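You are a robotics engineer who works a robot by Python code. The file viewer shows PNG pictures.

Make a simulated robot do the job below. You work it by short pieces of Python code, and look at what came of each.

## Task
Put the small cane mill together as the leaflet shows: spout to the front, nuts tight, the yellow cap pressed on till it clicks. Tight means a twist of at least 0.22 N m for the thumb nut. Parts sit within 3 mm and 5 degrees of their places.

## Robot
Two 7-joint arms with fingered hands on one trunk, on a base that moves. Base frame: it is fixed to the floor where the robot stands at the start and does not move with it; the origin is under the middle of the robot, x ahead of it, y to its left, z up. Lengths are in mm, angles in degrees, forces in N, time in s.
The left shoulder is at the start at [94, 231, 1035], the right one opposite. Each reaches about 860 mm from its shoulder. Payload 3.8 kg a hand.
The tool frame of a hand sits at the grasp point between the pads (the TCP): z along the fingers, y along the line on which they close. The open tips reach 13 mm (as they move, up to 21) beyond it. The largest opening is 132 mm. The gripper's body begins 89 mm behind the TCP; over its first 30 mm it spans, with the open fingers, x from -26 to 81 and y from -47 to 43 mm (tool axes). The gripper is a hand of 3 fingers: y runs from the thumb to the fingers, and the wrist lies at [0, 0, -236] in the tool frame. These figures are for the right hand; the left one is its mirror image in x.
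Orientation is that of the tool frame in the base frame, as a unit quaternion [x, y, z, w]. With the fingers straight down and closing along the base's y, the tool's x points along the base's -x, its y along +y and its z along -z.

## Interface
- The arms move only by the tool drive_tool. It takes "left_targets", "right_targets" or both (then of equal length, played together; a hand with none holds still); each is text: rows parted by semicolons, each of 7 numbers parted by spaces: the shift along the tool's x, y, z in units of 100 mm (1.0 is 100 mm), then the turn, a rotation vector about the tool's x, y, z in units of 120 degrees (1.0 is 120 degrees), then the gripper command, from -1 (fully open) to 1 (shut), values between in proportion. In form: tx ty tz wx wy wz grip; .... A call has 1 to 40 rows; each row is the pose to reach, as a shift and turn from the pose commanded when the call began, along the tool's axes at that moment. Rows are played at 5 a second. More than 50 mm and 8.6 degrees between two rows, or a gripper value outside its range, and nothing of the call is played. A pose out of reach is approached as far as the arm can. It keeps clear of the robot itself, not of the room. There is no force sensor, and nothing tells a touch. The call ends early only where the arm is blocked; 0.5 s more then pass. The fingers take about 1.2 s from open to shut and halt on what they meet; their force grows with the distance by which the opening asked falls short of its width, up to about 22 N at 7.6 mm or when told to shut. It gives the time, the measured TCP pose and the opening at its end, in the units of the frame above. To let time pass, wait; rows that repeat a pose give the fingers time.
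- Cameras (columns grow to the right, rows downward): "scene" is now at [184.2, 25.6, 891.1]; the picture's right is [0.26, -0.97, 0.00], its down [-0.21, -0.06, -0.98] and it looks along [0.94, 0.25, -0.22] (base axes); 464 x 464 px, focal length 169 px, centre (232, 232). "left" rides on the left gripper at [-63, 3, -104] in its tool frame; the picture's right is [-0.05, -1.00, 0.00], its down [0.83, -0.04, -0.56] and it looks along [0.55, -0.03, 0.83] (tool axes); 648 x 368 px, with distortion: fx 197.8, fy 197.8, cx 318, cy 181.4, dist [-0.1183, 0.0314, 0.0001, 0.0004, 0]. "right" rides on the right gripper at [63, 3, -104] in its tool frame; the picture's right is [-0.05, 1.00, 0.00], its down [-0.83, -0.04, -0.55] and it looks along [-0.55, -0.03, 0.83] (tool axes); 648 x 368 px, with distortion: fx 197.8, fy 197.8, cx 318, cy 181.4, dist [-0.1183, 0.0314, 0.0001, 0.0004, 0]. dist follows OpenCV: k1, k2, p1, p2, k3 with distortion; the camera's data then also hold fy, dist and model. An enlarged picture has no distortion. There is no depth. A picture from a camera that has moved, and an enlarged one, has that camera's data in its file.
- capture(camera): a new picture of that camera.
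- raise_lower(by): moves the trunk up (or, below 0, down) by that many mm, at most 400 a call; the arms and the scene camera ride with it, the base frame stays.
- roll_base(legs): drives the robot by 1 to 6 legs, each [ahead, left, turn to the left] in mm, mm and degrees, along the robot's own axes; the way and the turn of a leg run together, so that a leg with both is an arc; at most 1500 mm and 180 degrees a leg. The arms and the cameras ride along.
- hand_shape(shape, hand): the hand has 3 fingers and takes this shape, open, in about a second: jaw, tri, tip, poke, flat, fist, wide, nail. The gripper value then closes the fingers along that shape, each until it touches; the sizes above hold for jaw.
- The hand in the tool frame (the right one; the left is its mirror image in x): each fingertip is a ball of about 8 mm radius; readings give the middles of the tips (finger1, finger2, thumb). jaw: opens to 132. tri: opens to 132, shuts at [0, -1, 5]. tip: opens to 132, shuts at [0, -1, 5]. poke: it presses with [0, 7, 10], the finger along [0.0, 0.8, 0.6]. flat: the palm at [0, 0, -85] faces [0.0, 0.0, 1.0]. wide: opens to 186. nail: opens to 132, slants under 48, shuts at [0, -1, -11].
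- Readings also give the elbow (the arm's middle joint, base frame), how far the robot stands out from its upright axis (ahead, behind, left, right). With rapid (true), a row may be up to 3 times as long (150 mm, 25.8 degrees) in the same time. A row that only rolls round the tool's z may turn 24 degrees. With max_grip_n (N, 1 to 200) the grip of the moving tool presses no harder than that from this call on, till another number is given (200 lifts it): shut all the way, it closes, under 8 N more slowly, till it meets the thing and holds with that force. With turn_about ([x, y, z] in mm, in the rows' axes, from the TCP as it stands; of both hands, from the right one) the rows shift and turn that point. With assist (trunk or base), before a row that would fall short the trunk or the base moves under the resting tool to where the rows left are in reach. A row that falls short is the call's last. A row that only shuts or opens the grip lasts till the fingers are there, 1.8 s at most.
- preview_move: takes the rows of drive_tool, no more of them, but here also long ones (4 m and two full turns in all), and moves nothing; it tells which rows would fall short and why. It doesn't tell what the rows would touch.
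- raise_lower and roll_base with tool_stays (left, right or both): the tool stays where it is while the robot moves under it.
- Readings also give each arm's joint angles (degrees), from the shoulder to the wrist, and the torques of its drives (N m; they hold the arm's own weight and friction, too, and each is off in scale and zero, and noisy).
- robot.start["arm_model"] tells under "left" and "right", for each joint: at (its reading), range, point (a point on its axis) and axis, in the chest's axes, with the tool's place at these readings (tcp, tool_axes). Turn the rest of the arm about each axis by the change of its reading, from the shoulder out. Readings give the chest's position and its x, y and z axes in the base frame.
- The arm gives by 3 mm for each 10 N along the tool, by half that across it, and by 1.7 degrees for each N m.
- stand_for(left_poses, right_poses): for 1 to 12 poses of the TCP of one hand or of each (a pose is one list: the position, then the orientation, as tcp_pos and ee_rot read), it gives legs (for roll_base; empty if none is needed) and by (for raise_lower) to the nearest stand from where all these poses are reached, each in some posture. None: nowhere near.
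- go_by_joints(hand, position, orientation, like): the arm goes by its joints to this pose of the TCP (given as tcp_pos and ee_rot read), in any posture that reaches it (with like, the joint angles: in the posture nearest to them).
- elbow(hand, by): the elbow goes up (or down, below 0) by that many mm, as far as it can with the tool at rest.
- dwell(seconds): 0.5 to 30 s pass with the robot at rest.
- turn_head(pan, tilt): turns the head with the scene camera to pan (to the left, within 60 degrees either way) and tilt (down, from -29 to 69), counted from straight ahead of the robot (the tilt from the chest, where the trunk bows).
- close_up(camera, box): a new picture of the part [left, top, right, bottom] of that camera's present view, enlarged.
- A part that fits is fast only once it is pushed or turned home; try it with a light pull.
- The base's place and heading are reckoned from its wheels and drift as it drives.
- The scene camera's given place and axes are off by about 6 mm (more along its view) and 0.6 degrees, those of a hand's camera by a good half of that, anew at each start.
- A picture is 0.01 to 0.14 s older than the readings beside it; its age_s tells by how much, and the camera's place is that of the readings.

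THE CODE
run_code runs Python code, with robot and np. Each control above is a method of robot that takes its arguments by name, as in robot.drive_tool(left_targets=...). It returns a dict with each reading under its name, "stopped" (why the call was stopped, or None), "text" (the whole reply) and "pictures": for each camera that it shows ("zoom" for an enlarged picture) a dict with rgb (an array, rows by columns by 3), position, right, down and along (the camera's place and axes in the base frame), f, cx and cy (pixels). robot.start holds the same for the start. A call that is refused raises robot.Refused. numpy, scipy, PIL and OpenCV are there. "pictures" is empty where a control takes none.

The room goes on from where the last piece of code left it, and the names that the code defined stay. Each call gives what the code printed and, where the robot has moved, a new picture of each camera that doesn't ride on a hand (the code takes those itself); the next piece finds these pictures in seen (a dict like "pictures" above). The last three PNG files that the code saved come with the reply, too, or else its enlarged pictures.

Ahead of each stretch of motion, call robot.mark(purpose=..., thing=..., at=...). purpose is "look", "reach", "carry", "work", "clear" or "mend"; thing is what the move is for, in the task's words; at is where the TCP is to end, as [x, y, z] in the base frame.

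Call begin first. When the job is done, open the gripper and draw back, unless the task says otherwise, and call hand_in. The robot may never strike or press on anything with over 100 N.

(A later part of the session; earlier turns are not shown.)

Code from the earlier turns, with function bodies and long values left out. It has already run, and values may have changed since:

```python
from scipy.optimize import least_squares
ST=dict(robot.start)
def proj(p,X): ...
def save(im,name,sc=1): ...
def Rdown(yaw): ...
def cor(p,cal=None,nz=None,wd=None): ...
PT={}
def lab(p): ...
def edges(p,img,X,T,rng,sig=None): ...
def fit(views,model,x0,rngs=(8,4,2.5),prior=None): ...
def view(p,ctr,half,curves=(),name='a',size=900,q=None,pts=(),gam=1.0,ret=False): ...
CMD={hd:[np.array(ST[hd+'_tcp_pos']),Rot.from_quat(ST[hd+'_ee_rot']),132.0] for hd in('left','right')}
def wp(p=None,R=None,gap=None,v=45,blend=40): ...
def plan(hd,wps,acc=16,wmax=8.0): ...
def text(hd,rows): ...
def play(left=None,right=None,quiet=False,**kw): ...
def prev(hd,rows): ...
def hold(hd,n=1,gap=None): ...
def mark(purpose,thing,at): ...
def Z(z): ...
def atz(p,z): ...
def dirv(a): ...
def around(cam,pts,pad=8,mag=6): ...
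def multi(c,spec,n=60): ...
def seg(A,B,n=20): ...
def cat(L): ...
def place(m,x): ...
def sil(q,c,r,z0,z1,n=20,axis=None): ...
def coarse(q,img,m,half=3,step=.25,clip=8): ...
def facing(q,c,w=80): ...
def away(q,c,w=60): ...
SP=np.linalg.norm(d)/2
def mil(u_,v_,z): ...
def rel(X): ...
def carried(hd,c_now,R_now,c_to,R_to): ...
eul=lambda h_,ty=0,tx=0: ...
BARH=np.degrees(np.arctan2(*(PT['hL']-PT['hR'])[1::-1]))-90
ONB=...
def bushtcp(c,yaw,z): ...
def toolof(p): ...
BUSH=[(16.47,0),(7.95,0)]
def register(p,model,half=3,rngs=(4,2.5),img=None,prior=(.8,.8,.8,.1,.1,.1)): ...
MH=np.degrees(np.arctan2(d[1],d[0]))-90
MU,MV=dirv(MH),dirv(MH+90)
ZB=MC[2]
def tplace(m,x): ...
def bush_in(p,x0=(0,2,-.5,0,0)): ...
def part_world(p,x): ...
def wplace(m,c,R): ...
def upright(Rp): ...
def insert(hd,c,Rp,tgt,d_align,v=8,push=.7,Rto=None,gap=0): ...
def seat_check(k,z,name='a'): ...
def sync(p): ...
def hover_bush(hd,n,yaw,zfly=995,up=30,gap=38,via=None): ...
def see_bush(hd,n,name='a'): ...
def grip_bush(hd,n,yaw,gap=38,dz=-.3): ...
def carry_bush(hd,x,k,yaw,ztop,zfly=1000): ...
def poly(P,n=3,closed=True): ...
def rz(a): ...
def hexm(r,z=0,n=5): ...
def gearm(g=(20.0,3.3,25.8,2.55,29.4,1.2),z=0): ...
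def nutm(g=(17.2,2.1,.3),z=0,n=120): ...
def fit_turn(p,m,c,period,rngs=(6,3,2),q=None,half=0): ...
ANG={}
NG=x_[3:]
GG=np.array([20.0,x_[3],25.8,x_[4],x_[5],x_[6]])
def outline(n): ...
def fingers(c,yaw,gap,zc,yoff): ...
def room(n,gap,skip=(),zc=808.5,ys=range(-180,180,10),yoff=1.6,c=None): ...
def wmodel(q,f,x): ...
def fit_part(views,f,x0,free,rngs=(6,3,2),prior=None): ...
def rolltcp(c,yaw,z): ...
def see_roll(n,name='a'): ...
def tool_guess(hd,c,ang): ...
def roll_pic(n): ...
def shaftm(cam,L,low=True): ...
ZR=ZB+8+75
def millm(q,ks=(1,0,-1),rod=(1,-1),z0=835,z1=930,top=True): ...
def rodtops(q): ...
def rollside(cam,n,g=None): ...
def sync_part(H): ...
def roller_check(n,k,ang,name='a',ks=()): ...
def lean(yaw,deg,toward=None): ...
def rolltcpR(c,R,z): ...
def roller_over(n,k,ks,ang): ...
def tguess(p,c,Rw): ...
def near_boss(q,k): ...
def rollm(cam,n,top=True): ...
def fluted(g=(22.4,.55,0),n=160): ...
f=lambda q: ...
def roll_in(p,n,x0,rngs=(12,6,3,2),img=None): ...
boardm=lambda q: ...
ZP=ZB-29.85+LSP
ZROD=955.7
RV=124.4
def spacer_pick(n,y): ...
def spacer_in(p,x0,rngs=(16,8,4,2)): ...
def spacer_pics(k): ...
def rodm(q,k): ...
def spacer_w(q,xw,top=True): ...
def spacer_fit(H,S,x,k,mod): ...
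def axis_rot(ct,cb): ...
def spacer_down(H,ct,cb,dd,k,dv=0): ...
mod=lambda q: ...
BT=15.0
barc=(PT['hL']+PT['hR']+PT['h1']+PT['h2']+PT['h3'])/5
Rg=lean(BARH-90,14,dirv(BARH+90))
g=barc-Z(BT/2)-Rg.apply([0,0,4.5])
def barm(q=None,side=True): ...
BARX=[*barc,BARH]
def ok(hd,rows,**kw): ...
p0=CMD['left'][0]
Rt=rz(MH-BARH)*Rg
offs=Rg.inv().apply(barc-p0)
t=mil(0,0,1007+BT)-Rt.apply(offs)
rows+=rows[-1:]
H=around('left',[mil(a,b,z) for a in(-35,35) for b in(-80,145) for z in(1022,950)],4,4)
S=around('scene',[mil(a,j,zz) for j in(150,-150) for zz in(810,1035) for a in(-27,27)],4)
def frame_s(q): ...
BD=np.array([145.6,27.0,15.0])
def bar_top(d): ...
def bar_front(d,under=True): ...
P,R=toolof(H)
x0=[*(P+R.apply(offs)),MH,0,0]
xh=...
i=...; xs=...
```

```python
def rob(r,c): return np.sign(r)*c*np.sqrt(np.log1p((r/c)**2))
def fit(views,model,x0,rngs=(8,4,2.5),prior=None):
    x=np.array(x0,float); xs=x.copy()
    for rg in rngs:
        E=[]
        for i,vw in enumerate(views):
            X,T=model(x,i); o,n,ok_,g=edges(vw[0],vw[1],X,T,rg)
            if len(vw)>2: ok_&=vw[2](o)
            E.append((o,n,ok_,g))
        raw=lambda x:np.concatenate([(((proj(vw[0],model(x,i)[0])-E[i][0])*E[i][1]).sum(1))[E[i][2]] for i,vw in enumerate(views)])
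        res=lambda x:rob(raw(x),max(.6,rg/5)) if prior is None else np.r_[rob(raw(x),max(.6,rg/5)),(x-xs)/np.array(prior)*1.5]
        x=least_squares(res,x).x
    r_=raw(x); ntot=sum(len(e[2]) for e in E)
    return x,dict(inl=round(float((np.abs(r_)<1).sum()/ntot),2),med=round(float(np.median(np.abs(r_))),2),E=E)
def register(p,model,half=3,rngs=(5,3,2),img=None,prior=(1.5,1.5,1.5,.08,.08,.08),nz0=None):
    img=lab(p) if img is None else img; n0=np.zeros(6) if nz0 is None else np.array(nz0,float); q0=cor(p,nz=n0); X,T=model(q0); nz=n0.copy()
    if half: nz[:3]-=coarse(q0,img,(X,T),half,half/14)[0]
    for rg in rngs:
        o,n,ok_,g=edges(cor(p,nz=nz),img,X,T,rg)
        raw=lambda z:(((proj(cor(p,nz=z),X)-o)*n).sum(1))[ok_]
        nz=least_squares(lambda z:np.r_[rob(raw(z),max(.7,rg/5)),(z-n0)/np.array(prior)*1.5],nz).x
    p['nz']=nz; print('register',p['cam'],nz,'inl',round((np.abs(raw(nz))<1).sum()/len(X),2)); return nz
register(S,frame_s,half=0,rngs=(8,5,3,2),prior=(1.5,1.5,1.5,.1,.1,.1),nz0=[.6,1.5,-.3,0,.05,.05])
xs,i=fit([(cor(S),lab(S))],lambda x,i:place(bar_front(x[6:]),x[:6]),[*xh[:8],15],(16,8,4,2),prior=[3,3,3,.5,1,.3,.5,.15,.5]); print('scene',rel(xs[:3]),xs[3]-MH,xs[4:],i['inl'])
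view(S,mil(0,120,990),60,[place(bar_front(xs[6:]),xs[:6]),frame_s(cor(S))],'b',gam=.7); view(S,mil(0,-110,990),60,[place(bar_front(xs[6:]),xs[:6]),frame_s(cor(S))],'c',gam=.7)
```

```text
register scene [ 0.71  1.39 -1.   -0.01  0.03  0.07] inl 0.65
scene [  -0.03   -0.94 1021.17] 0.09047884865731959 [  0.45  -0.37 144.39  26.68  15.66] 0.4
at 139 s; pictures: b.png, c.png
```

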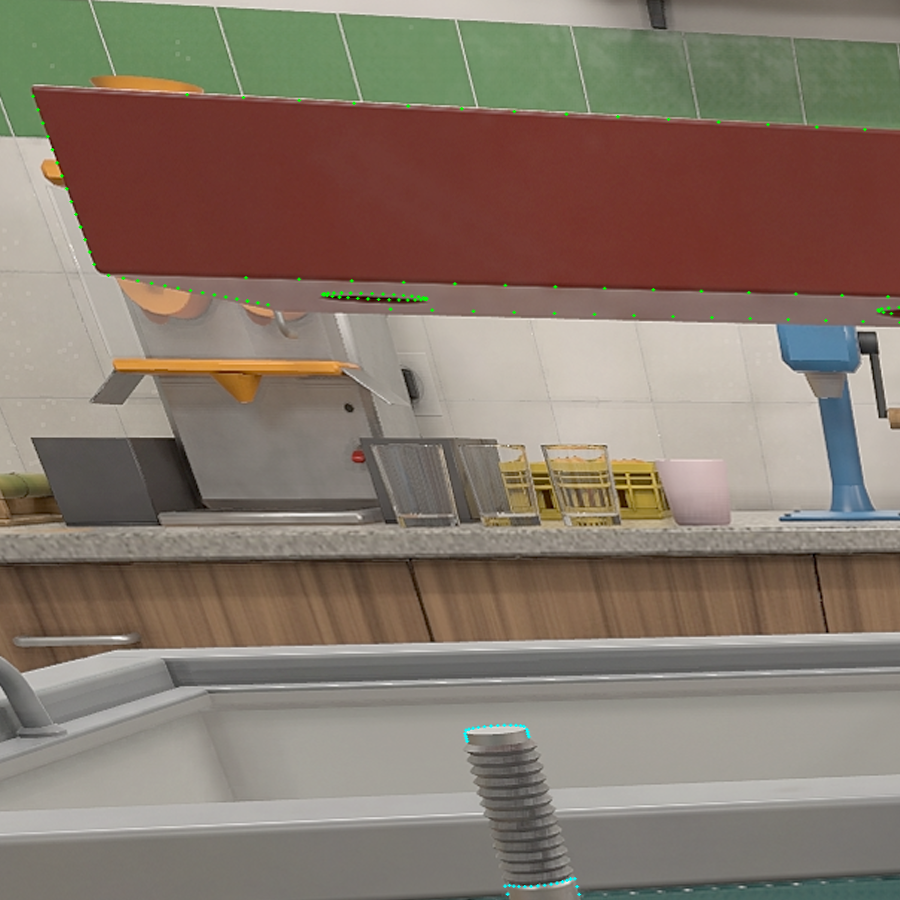

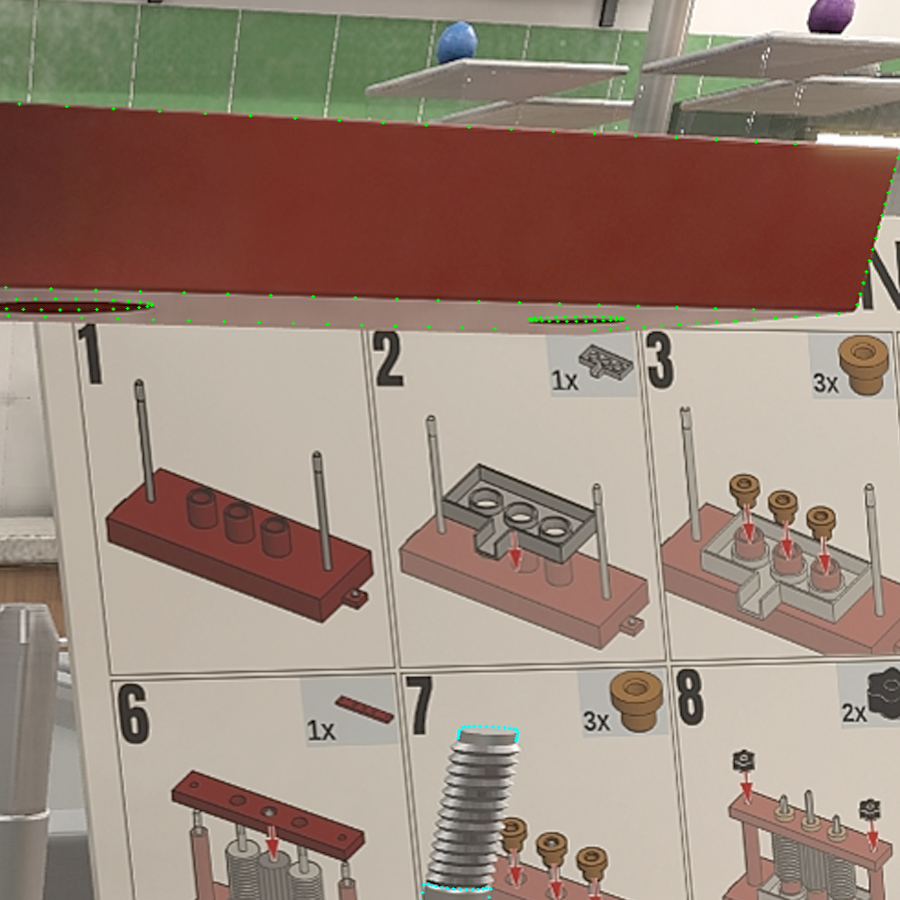

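```python
BT=15.7; BD=np.array([144.4,26.7,BT]); ZBAR=ZP+BT
dd=xs[:3]-xh[:3]; sync(H); CMD['left'][0]=CMD['left'][0]+dd
p1,R1=carried('left',mil(.15,-1.0,xs[2]),eul(MH+.06,0,.46),mil(0,0,ZROD+4+BT),eul(MH-.04))
rows=plan('left',[wp(p1+Z(42),R1,0,v=8,blend=2),wp(p1,R1,0,v=16)])
play(left=rows+rows[-1:])
H=around('left',[mil(a,b,z) for a in(-35,35) for b in(-80,145) for z in(975,)]+[mil(0,0,1000)],4,4)
S=around('scene',[mil(a,j,zz) for j in(150,-150) for zz in(810,1005) for a in(-27,27)],4)
register(S,frame_s,half=0,rngs=(8,5,3,2),prior=(1.5,1.5,1.5,.1,.1,.1),nz0=[.7,1.4,-.6,0,.05,.07])
H['nz']=np.zeros(6); x0=[*mil(0,0,ZROD+4+BT),MH,0,0]
xh,i=fit([(cor(H),lab(H))],lambda x,i:place(bar_top(BD),x),x0,(30,15,8,4,2),prior=[3,3,3,1,2,2]); print('hand',rel(xh[:3]),xh[3]-MH,xh[4:],i['inl'])
xs,i=fit([(cor(S),lab(S))],lambda x,i:place(bar_front(BD,False),x),[*x0[:3],*xh[3:]],(16,8,4,2),prior=[3,3,3,.5,1,.3]); print('scene',rel(xs[:3]),xs[3]-MH,xs[4:],i['inl'])
view(H,xh[:3],70,[place(bar_top(BD),xh)],'a',gam=.7)
view(S,mil(0,120,960),40,[place(bar_front(BD,False),xs),frame_s(cor(S))],'b',gam=.7); view(S,mil(0,-120,960),40,[place(bar_front(BD,False),xs),frame_s(cor(S))],'c',gam=.7)
```

```text
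sync left [-0.09 -0.37  0.38] [ 0.2  -0.09 -0.18] -> [ 0.   -0.01 -0.01]
left t=140.4 meas [ 652.3 -189.6  972.5] yaw -67.98 tilt [-4.95 12.4 ] | meas-cmd [-0.28 -0.49  0.11] rot [-0.04 -0.06 -0.07] gap 49.1 tips [[-12.1, 33.1, 4.9], [12.3, 33.0, 5.5], [-0.3, -31.5, 3.4]]
   q [132.2, 20.1, -92.6, 75.9, -67.3, 91.5, -101.4] tq [17.44, 6.99, 6.2, -2.03, -0.11, 0.36, 0.02]
register scene [ 0.68  1.57 -1.14 -0.01  0.01  0.07] inl 0.6
hand [  0.17   0.79 975.61] 0.04360679766505271 [-0.05  0.37] 0.76
scene [  0.77   0.99 974.04] 0.08362589448151425 [-0.12  0.2 ] 0.74
at 140 s; pictures: scene, a.png, b.png, c.png
```

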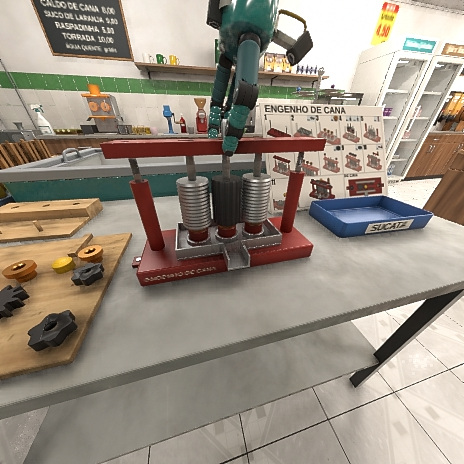

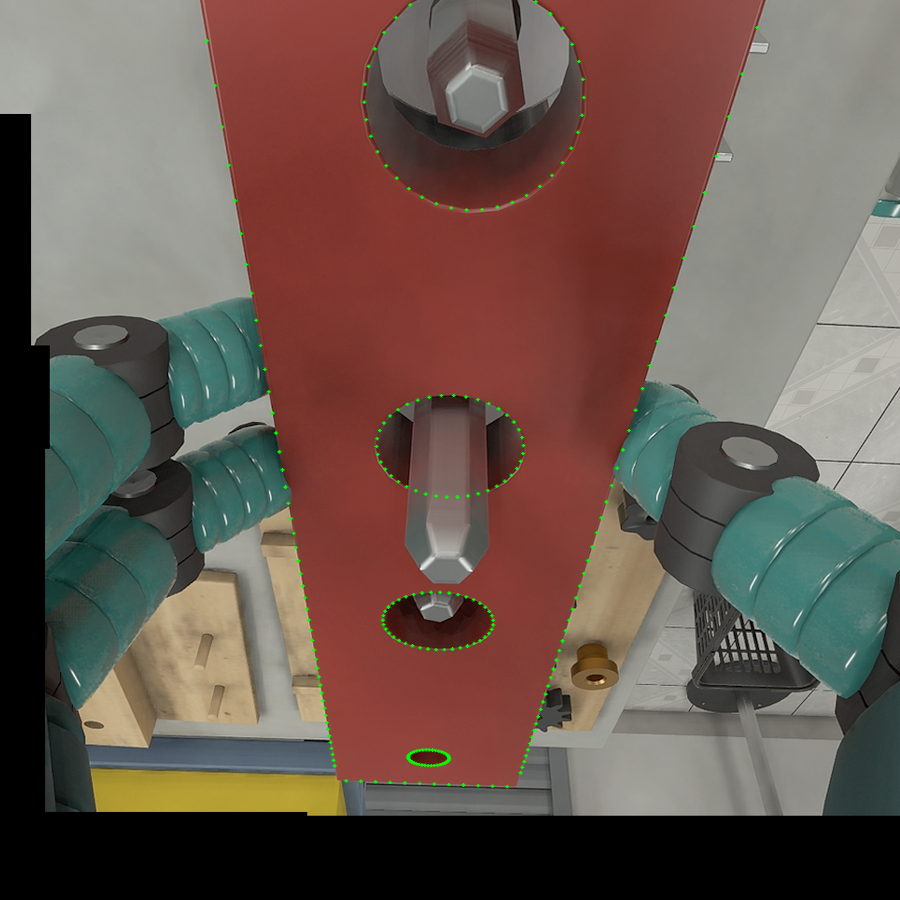

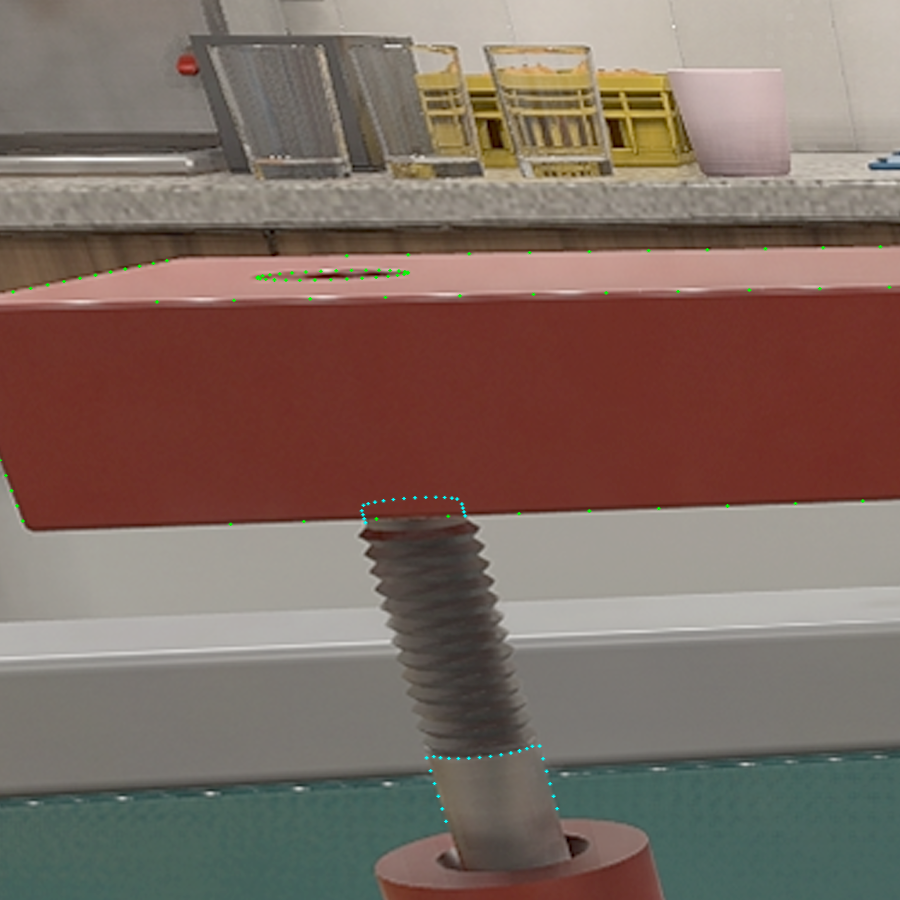

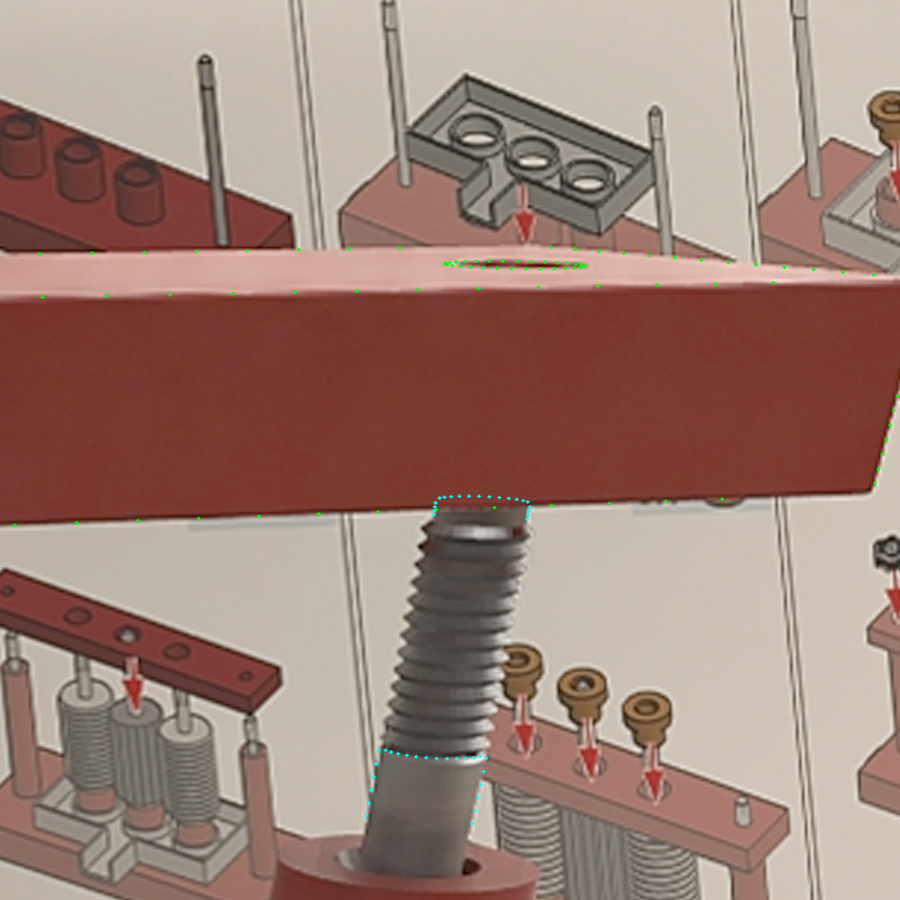

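```python
dd=xs[:3]-xh[:3]; sync(H); CMD['left'][0]=CMD['left'][0]+dd
p1,R1=carried('left',mil(.55,1.1,xs[2]),eul(MH+.06,.2,-.08),mil(0,0,ZBAR),eul(MH-.08)); D=xs[2]-ZBAR
rows=[(p1+Z(D-.5),R1,0),(p1+Z(D-1.5),R1,0)]+[(p1+Z(z),R1,0) for z in(D-5,D-10,D-17,8,3,0,-.8)]
play(left=rows)
S=around('scene',[mil(a,j,zz) for j in(150,-150) for zz in(810,1005) for a in(-27,27)],4)
def frame_s(q):
    out=[multi(mil(0,k*RV,ZROD),[(4.0,0,away(q,mil(0,k*RV,0),70))],12) for k in(1,-1)]+[sil(q,mil(0,k*RV,0),4.0,ZROD-1.3,ZROD-.2,6) for k in(1,-1)]
    out+=[multi(mil(0,j*SP,ZB),[(16.84,-1.95,facing(q,mil(0,j*SP,0),60)),(16.47,0,facing(q,mil(0,j*SP,0),60))],14) for j in(1,0,-1)]+[sil(q,mil(0,j*SP,0),16.84,826,836,8) for j in(1,0,-1)]
    return cat(out)
NZS=[.7,1.5,-.8,0,.03,.07]
register(S,frame_s,half=0,rngs=(6,3,2),prior=(1,1,1,.06,.06,.06),nz0=NZS)
xs,i=fit([(cor(S),lab(S))],lambda x,i:place(bar_front(BD,False),x),[*mil(0,0,ZBAR),MH,0,0],(16,8,4,2),prior=[3,3,3,.5,1,.5]); print('scene',rel(xs[:3]),xs[3]-MH,xs[4:],i['inl'],ZBAR)
view(S,mil(0,0,930),160,[place(bar_front(BD,False),xs)],'a',1200)
```

```text
sync left [0.07 0.74 0.28] [ 0.07  0.04 -0.03] -> [ 0.01  0.   -0.  ]
left t=142.5 meas [ 653.8 -190.8  939.6] yaw -68.20 tilt [-4.52 12.41] | meas-cmd [ 0.75 -1.63  1.97] rot [-0.21 -0.3  -0.22] gap 49.1 tips [[-12.1, 33.1, 4.9], [12.3, 33.0, 5.5], [-0.3, -31.5, 3.4]]
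   q [129.5, 19.1, -94.0, 77.2, -69.9, 88.5, -99.8] tq [17.46, 7.05, 5.96, -1.53, -0.03, 0.33, 0.09]
register scene [ 0.51  1.29 -0.56  0.    0.04  0.07] inl 0.54
scene [  0.    -0.49 941.11] -0.024526574835416426 [-0.13 -0.12] 0.65 941.3777940550235
at 143 s; pictures: scene, a.png
```

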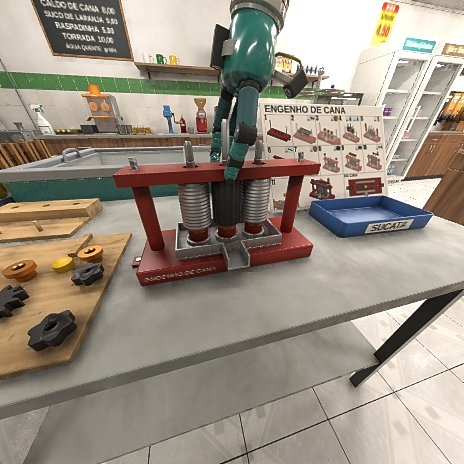

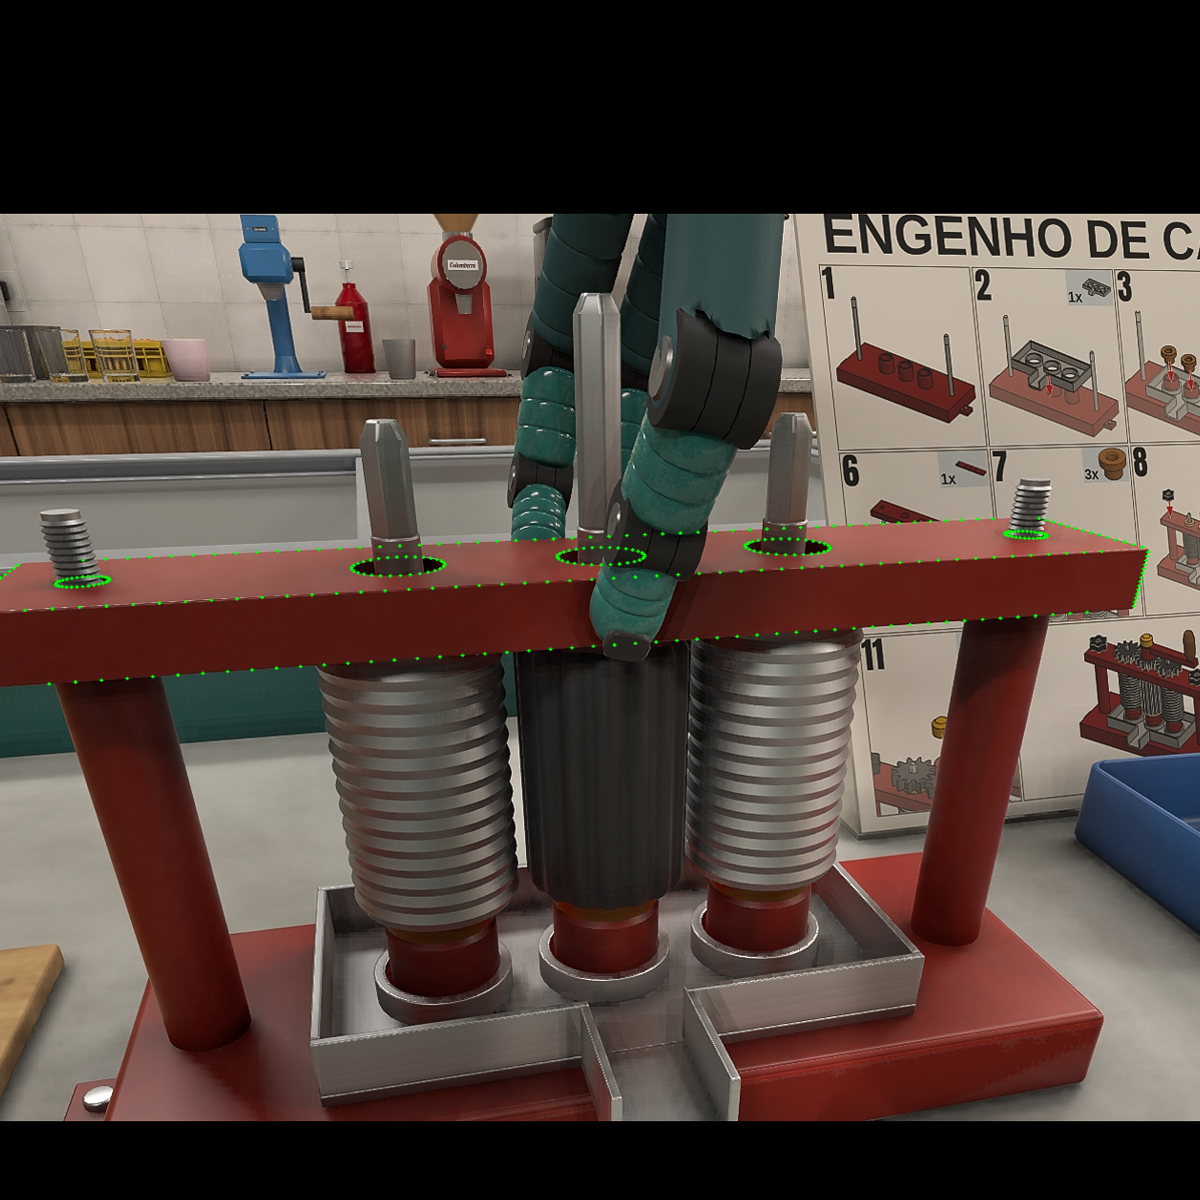

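```python
BARS=xs.copy(); del ONB['bar']
room('bF',37,zc=809.2,ys=range(-150,-95,5)); room('bE',35,zc=809.2,ys=range(-170,-40,5)); room('bE',35,zc=809.2,ys=range(30,150,5))
mark('clear','red top bar',CMD['left'][0]+Z(90))
play(left=hold('left',1,68),quiet=True)
p0=CMD['left'][0]; y=MH-125; g=bushtcp(PT['bF'],y,PT['bF'][2]+30)
rows=plan('left',[wp(p0+Z(40),CMD['left'][1],68,v=30,blend=15),wp(atz(p0,1030),None,66,blend=30),wp(mil(10,205,1025),None,45,blend=70),wp(g+Z(60),y,37,blend=40),wp(g,y,37)])
mark('reach','first upper bush',atz(g,813))
play(left=ok('left',rows+rows[-1:]))
def see_bush(hd,n,name='a'):
    H=around(hd,[PT[n]+[a,b,0] for a in(-25,25) for b in(-25,25)],3,4)
    register(H,lambda q:multi(PT[n],BUSH),half=6,prior=(2.5,2.5,1.5,.03,.03,.03)); sync(H)
    view(H,PT[n],45,[multi(PT[n],BUSH)],name); return H
H=see_bush('left','bF')
```

```text
bF without () -150:-1 -145:1 -140:3 -135:5 -130:8 -125:10 -120:7 -115:5 -110:3 -105:1 -100:-0
bE without () -170:-10 -165:-5 -160:-1 -155:1 -150:-0 -145:-1 -140:-1 -135:-1 -130:-1 -125:0 -120:1 -115:0 -110:0 -105:0 -100:-0 -95:-2 -90:-2 -85:-2 -80:-2 -75:-1 -70:0 -65:1 -60:2 -55:2 -50:2 -45:-1
bE without () 30:-5 35:-1 40:0 45:0 50:1 55:-1 60:-2 65:-2 70:-2 75:-2 80:-1 85:1 90:1 95:0 100:0 105:0 110:-1 115:-2 120:-2 125:-2 130:-2 135:-0 140:2 145:2
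left t=146.8 meas [573.9  30.7 845.1] yaw -102.75 tilt [0.18 0.14] | meas-cmd [-0.67 -1.78  2.69] rot [ 0.14 -0.18  0.07] gap 34.7 tips [[-12.5, 26.2, 6.2], [12.4, 26.3, 6.2], [-0.4, -27.9, 4.0]]
   q [107.2, 62.9, -94.1, 110.9, -87.8, 70.1, -145.3] tq [13.33, 3.3, 5.65, 0.26, 0.02, -0.21, 0.07]
register left [-0.38 -0.89 -1.18 -0.    0.    0.  ] inl 0.91
sync left [-1.63 -1.8   2.87] [ 0.19 -0.26  0.1 ] -> [0.04 0.03 0.04]
at 147 s; pictures: scene, a.png
```

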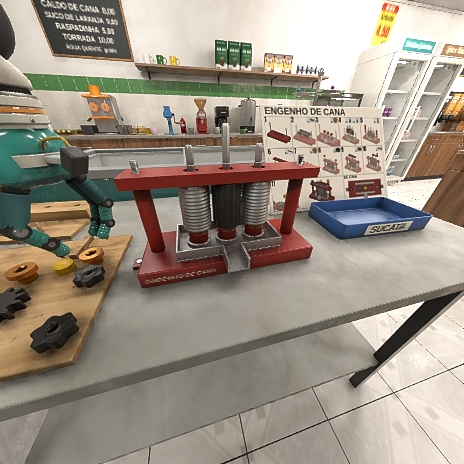

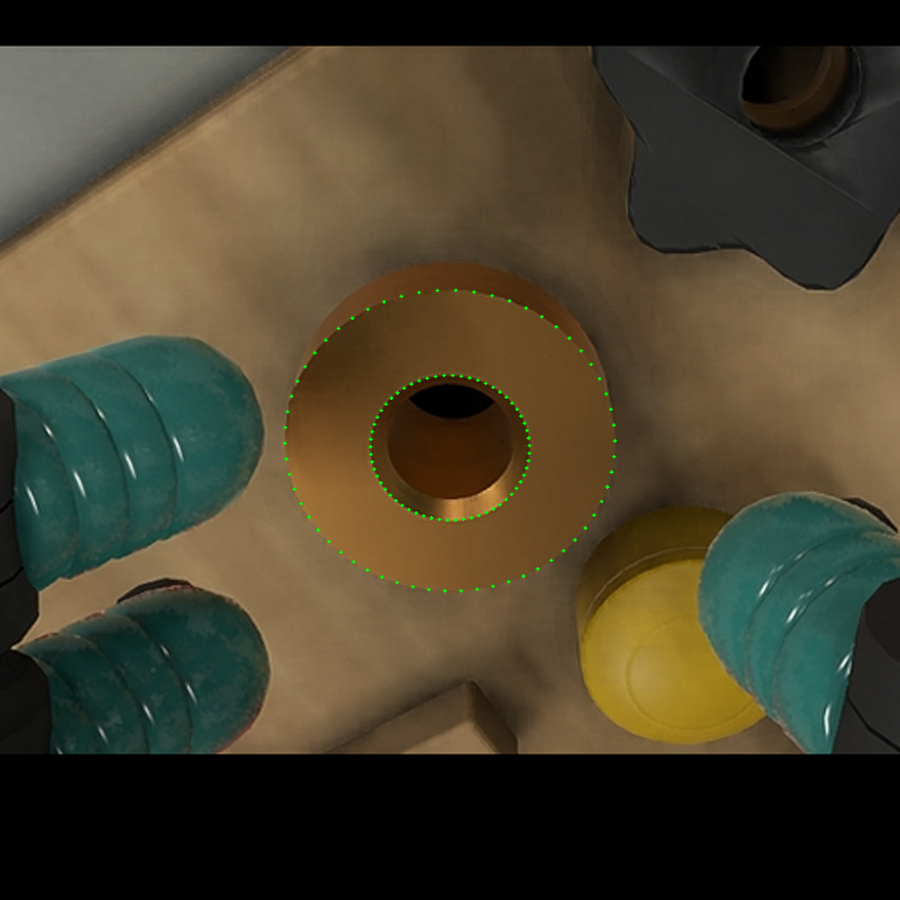

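```python
x=grip_bush('left','bF',y,gap=37,dz=2.0)
assert abs(ST['left_finger_gap']-25.5)<3
ZS={1:ZR+51.5,0:ZR+76.4,-1:ZR+51.5}; ZU=ZBAR+8
def carry_top(x,k,yaw,zfly=1040):
    p0=CMD['left'][0]; t=mil(0,k*SP,ZS[k]+6+22)-Rdown(yaw).apply(x[:3]); zf=max(zfly,t[2]+8) if k<1 else 1015
    rows=plan('left',[wp(p0+Z(25),CMD['left'][1],0,v=25,blend=10),wp(atz(p0,zf),None,0,blend=70),wp(atz(t,zf),yaw,0,blend=20),wp(t,yaw,0,v=30)]); return rows+rows[-1:]
mark('carry','first upper bush',mil(0,-SP,ZU)); y=MH-105
play(left=ok('left',carry_top(x,-1,y))); del ONB['bF']
def topm(q,holes=(1,0,-1),done=()):
    return cat([place(cat([multi([0,k*SP,0],[(11.4,0)],40) for k in holes]+[seg([s_*26.7,-140,0],[s_*26.7,140,0],70) for s_ in(1,-1)]),BARS)]+[multi(mil(0,k*SP-.4,ZU),[(16.47,0)]) for k in done])
def over_top(k,x,holes,done=()):
    P=CMD['left'][0]
    H=around('left',[mil(a,k*SP+b,ZBAR) for a in(-30,30) for b in(-75,75)]+[P+[a,b,0] for a in(-20,20) for b in(-20,20)],4,4)
    x,m,q=bush_in(H,x); mod=lambda q:topm(q,holes,done); register(H,mod,half=5,prior=(2,2,1.5,.06,.06,.1))
    c,Rp=part_world(H,x); print('bush bottom',rel(c+Rp.apply([0,0,-22])),'top',rel(c))
    S=around('scene',[mil(a,j,zz) for j in(135,-135) for zz in(820,1035) for a in(0,)],4)
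    register(S,lambda q:cat([frame_s(q),place(bar_front(BD,False),BARS)]),half=0,rngs=(6,3,2),prior=(1,1,1,.06,.06,.06),nz0=NZS)
    view(H,mil(0,k*SP,ZBAR+20),70,[mod(cor(H)),wplace(multi([0,0,0],BUSH),c,Rp)],'a',gam=.7)
    view(S,mil(0,k*SP,ZS[k]),45,[wplace(multi([0,0,0],[(16.47,0),(16.47,-8),(11,-20.5),(10,-22)]),c,Rp),multi(mil(0,k*SP,ZS[k]),[(3.5,0),(5.85,-(ZS[k]-ZR-26))]),place(bar_front(BD,False),BARS)],'b')
    return H,S,x,c,Rp
H,S,x,c,Rp=over_top(-1,x,(1,0,-1))
```

```text
left t=149.1 meas [575.7  32.3 812.8] yaw -102.75 tilt [0.18 0.14] | meas-cmd [ 1.13 -0.18 -1.61] rot [ 0.14 -0.18  0.07] gap 24.5 tips [[-12.4, 19.0, 5.7], [12.2, 17.9, 4.9], [0.0, -19.4, 2.5]]
   q [103.8, 60.9, -95.2, 108.9, -91.1, 67.6, -145.2] tq [14.47, 3.75, 5.81, 0.62, 0.14, -0.11, 0.1]
bush in tool [-0.23  0.8  -0.65  1.22  0.64] 0.74 0.12
left t=152.5 meas [ 672.4 -235.   999.3] yaw -83.19 tilt [ 0.17 -0.15] | meas-cmd [ 0.39  1.41 -1.68] rot [-0.15 -0.17 -0.37] gap 24.1 tips [[-12.4, 19.0, 5.7], [12.2, 17.9, 4.9], [0.0, -19.4, 2.5]]
   q [132.3, 21.9, -87.8, 75.3, -65.7, 83.3, -116.9] tq [15.32, 5.7, 5.48, -1.55, 0.01, -0.22, 0.1]
bush in tool [-0.08  1.01 -0.71  1.4   0.76] 0.76 0.14
register left [ 0.56  1.34 -2.35  0.01  0.   -0.03] inl 0.28
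bush bottom [  2.02 -49.41 975.24] top [  2.44 -49.74 997.23]
register scene [ 0.45  1.26 -0.11 -0.12 -0.01  0.1 ] inl 0.5
at 153 s; pictures: scene, a.png, b.png
```

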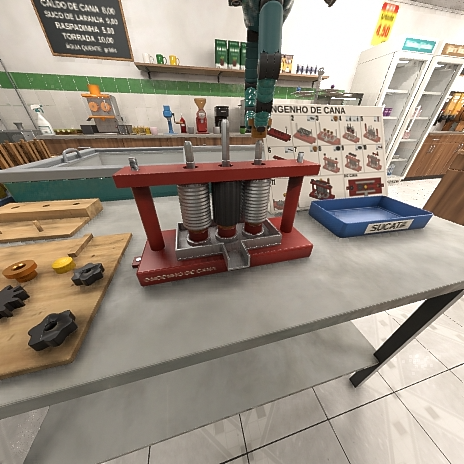

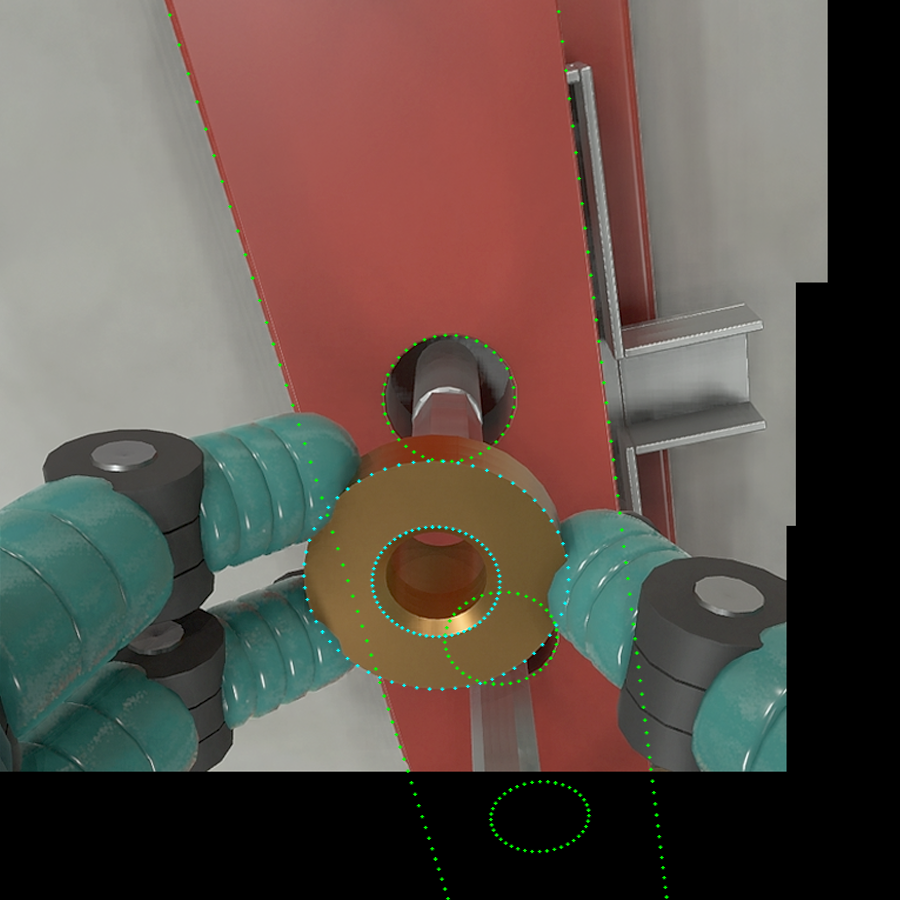

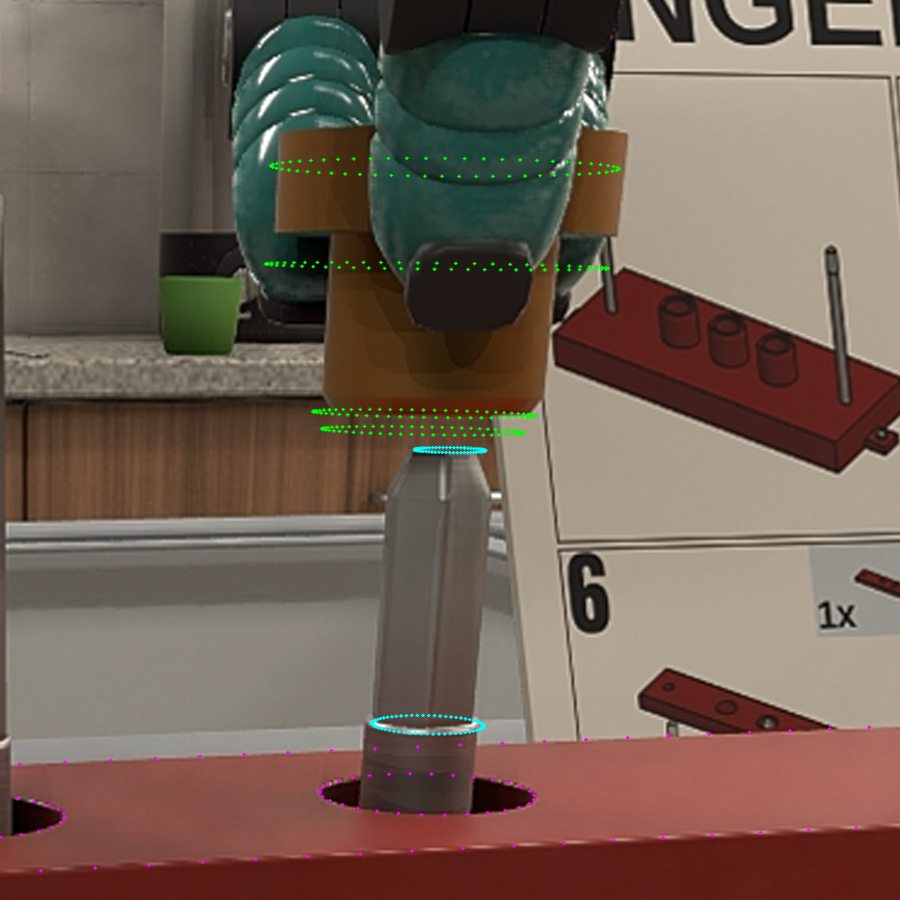

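```python
print(NZS,ANG,{k:np.round(rel(v),1) for k,v in PT.items()},ONB.keys(),GG,NG)
```

```text
[0.7, 1.5, -0.8, 0, 0.03, 0.07] {'g1': np.float64(16.1563283869042), 'g2': np.float64(21.72927524671389), 'g3': np.float64(21.675487306342752), 'n1': np.float64(54.206829584203184), 'n2': np.float64(35.90418709412543)} {'bA': array([-118.2,  396.4,  812.4]), 'bB': array([-118.9,  336.2,  812.4]), 'bC': array([-119.1,  284.4,  812.4]), 'bD': array([-77. , 254.9, 812.4]), 'bE': array([ -6. , 320. , 812.4]), 'bF': array([ 11.9, 233.6, 812.4]), 'crank': array([ -0.3, 487.5, 815.2]), 'g1': array([-88. , 481.7, 803.4]), 'g2': array([-62. , 397.9, 803.4]), 'g3': array([-62.9, 318.1, 803.4]), 'h1': array([ 68.8, 418.9, 815.3]), 'h2': array([ 68.4, 366.9, 815.3]), 'h3': array([ 68. , 314.9, 815.3]), 'hL': array([ 69.3, 491.7, 815.3]), 'hR': array([ 67.4, 241.9, 815.3]), 'n1': array([-117.7,  221.4,  807.3]), 'n2': array([-32.7, 221.7, 807.3]), 'r1': array([257.7, 499.5, 939.1]), 'r2': array([253.1, 429.4, 939.1]), 'r3': array([249.3, 360. , 963.8]), 's1': array([ -0. ,  51.9, 839.1]), 's2': array([  0. ,  -0. , 839.1]), 's3': array([ -0. , -51.9, 839.1]), 'sp1': array([162.2, 476.4, 905.4]), 'sp2': array([156.4, 396.7, 905.4]), 'tL': array([  0.2, 124.8, 955.7]), 'tR': array([  -0.4, -124. ,  955.7]), 'pBL': array([300.7,  52.5, 800.9]), 'pBR': array([ 230.4, -112.9,  800.9]), 'pFL': array([221. ,  87. , 800.9]), 'pFR': array([150. , -78.5, 800.9]), 'pbot': array([149.2, -78.3, 779. ]), 'pc1': array([245.6,  35. , 791.8]), 'pc2': array([225.5, -12.9, 791.8]), 'pc3': array([204.9, -60.7, 791.8]), 'psL': array([154.2,  36. , 800.5]), 'psR': array([140.7,   5. , 801. ]), 'cap': array([  6. , 275.4, 809. ]), 'hand': array([ -1. , 375. , 874.5])} dict_keys(['bA', 'bE', 'n1', 'n2', 'cap',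 'g1', 'g2', 'g3', 'crank', 'hand', 'arm']) [20.    3.39 25.8   2.68 29.4   1.25] [17.32  2.05  0.01]
at 153 s; pictures: none, as the robot has not moved
```

```python
mod=lambda q:topm(q,(1,0,-1),())
print(H['nz'],S['nz'])
register(H,mod,half=3,prior=(2,2,.02,.06,.06,.1),nz0=[H['nz'][0],H['nz'][1],0.35,0,0,0])
c,Rp=part_world(H,x); print('bush bottom',rel(c+Rp.apply([0,0,-22])),'top',rel(c),Rp.apply([0,0,1]))
k=-1
view(H,mil(0,k*SP,ZBAR+20),70,[mod(cor(H)),wplace(multi([0,0,0],BUSH),c,Rp),multi(mil(0,-51.0,ZS[k]),[(3.5,0)])],'a',gam=.7)
view(S,mil(0,k*SP,ZS[k]),45,[wplace(multi([0,0,0],[(16.47,0),(16.47,-8),(11,-20.5),(10,-22)]),c,Rp),multi(mil(0,k*SP,ZS[k]),[(3.5,0),(5.85,-(ZS[k]-ZR-26))]),place(bar_front(BD,False),BARS)],'b')
print(BUSH)
```

```text
[ 0.56  1.34 -2.35  0.01  0.   -0.03] [ 0.45  1.26 -0.11 -0.12 -0.01  0.1 ]
register left [ 1.11  0.7   0.35 -0.02 -0.01 -0.01] inl 0.23
bush bottom [  2.26 -50.26 977.91] top [  2.68 -50.58 999.9 ] [ 0.02 -0.01  1.  ]
[(16.47, 0), (7.95, 0)]
at 153 s; pictures: a.png, b.png
```

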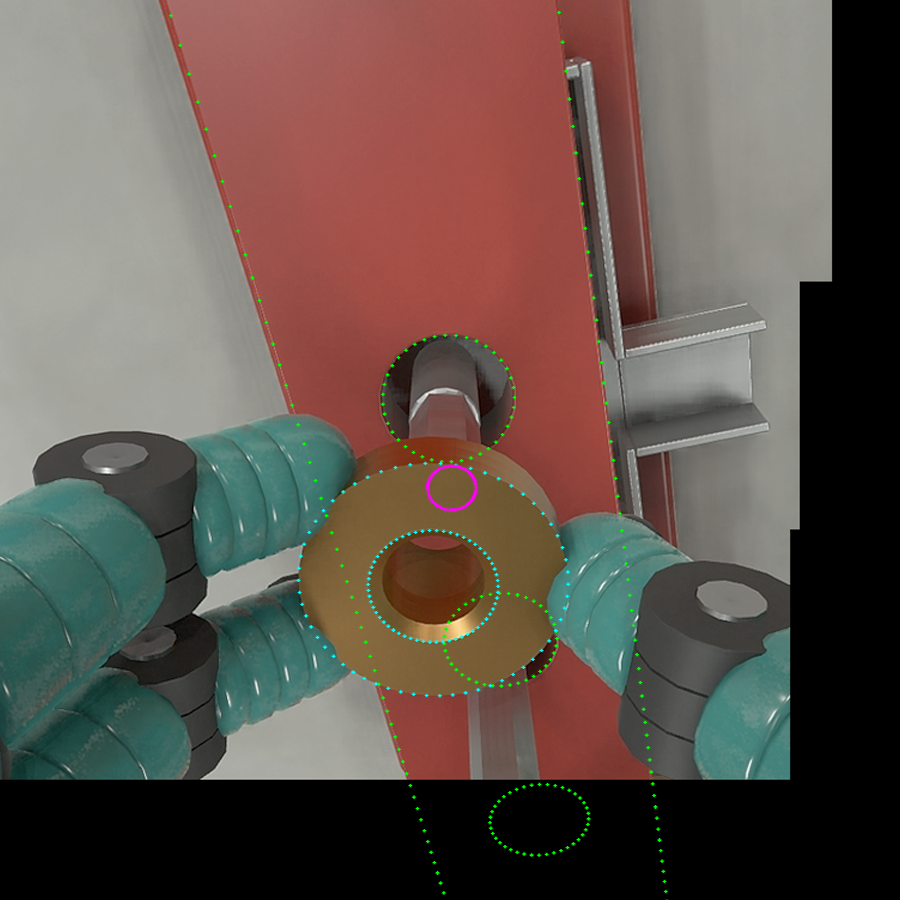

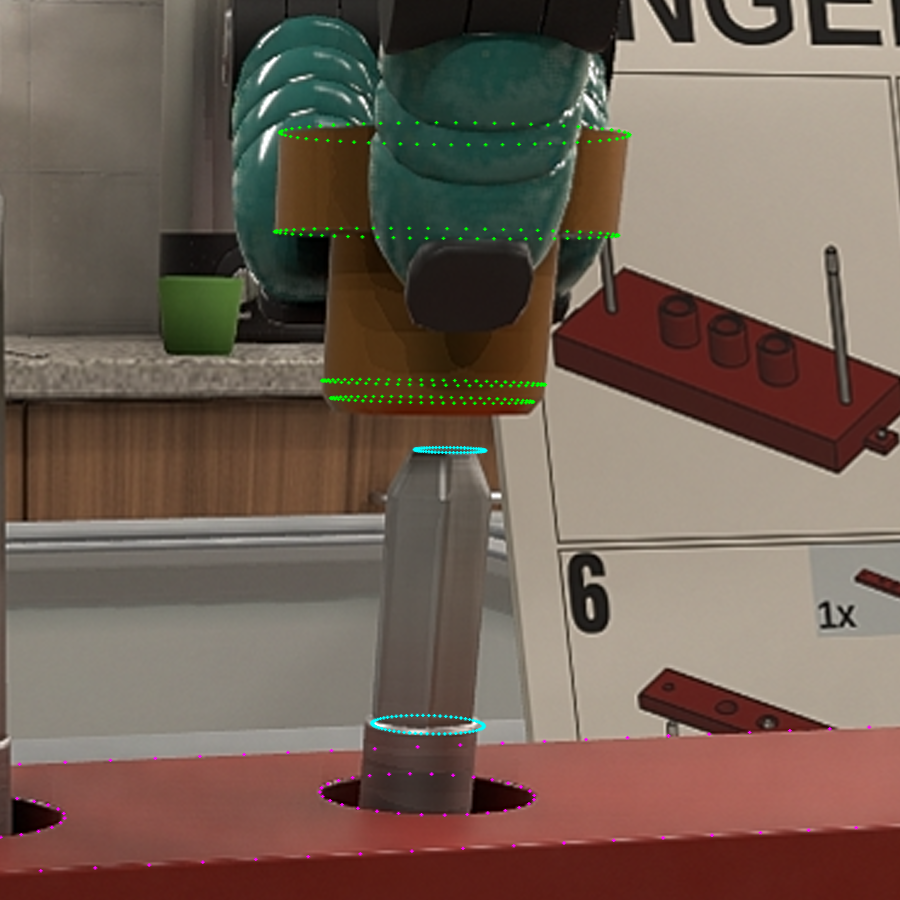

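```python
sync(H)
def bush_down(k,c,Rp,sh,ztop=956.6):
    p1,R1=carried('left',c,Rp,atz(sh,c[2]-1.5),upright(Rp))
    p2,_=carried('left',c,Rp,mil(0,k*SP-.5,ZBAR+23+5),upright(Rp))
    p3,_=carried('left',c,Rp,mil(0,k*SP-.5,ztop),upright(Rp))
    mark('carry','upper bush',p3)
    rows=plan('left',[wp(p1,R1,0,v=5,blend=1),wp(p1-Z(8),R1,0,v=10,blend=3),wp(p2,R1,0,v=14,blend=3),wp(p3,R1,0,v=6)])
    print(len(rows)); play(left=rows)
bush_down(-1,c,Rp,mil(0.1,-51.4,0))
S=around('scene',[mil(a,j,zz) for j in(-20,-85) for zz in(915,1000) for a in(0,)],4)
S['nz']=np.array([0.45,1.26,-0.11,-0.12,-0.01,0.1])
view(S,mil(0,-SP,955),45,[multi(mil(0,-SP-.5,956.6),[(16.47,0),(16.47,-8)]),place(bar_front(BD,False),BARS)],'b')
```

```text
sync left [ 1.86  1.9  -1.78] [-0.21 -0.16 -0.21] -> [0.01 0.04 0.04]
6
left t=154.0 meas [ 670.9 -237.7  957.7] yaw -83.04 tilt [ 1.17 -0.58] | meas-cmd [-1.13 -0.65  1.83] rot [-0.2   0.11 -0.25] gap 24.1 tips [[-12.4, 19.0, 5.7], [12.2, 17.9, 4.9], [0.0, -19.4, 2.5]]
   q [129.1, 21.5, -89.6, 79.0, -69.5, 78.4, -114.1] tq [15.81, 5.26, 5.74, -1.04, 0.12, -0.22, 0.12]
at 154 s; pictures: scene, b.png
```

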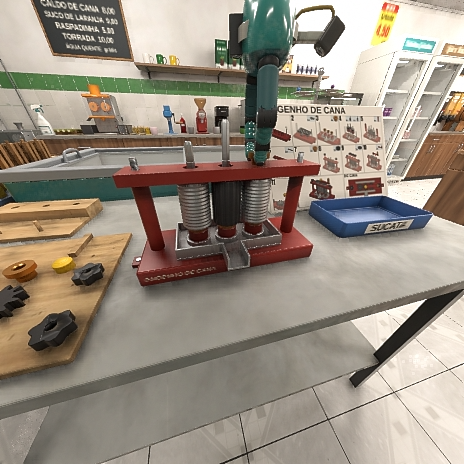

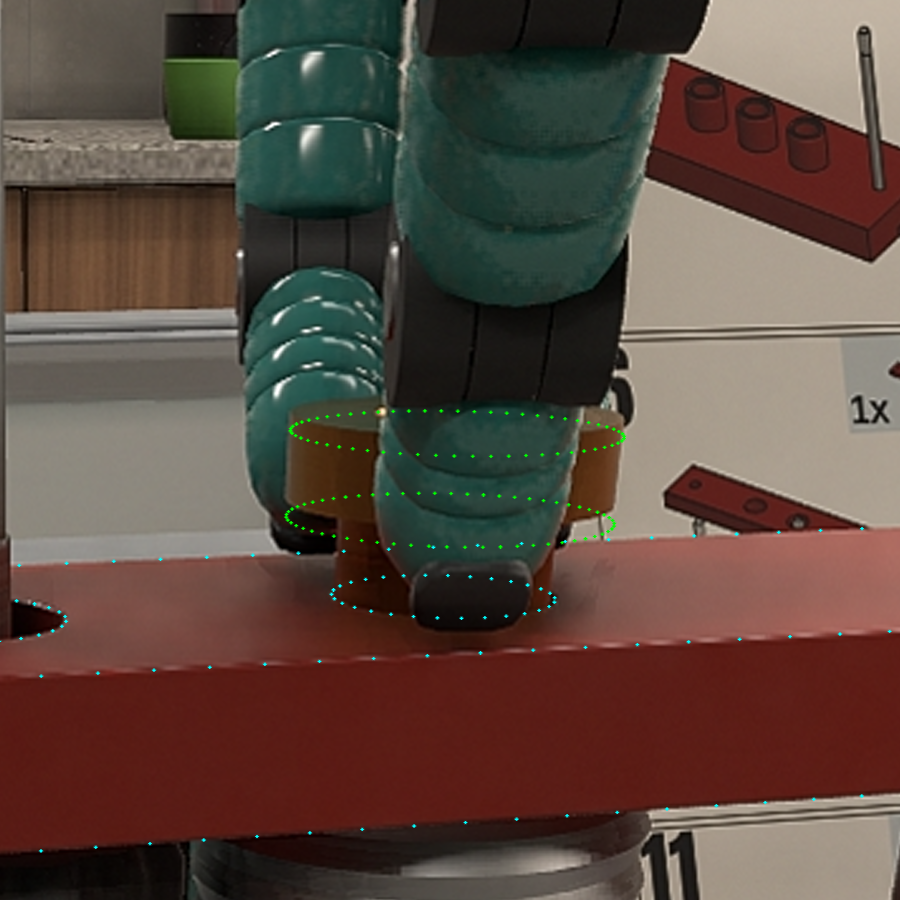

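```python
mark('clear','upper bush',CMD['left'][0])
play(left=hold('left',1,38))
NZS=np.array([0.55,1.35,-0.4,-0.06,0.01,0.08])
def sview(k,name='b',zc=955,half=45,extra=()):
    S=around('scene',[mil(0,k*SP+j,zz) for j in(-35,35) for zz in(zc-40,zc+40)],4); S['nz']=NZS
    view(S,mil(0,k*SP,zc),half,[multi(mil(0,k*SP-.5,ZU),[(16.47,0),(16.47,-8)]),place(bar_front(BD,False),BARS),*extra],name); return S
S=sview(-1)
```

```text
left t=155.2 meas [ 670.9 -237.8  957.8] yaw -83.04 tilt [ 1.17 -0.58] | meas-cmd [-1.13 -0.75  1.93] rot [-0.2   0.11 -0.25] gap 37.8 tips [[-12.5, 27.0, 5.4], [12.3, 27.1, 5.5], [-0.1, -27.9, 4.4]]
   q [129.1, 21.6, -89.6, 79.1, -69.5, 78.3, -114.1] tq [15.97, 5.86, 5.32, -1.18, 0.06, -0.14, 0.11]
at 155 s; pictures: scene, b.png
```

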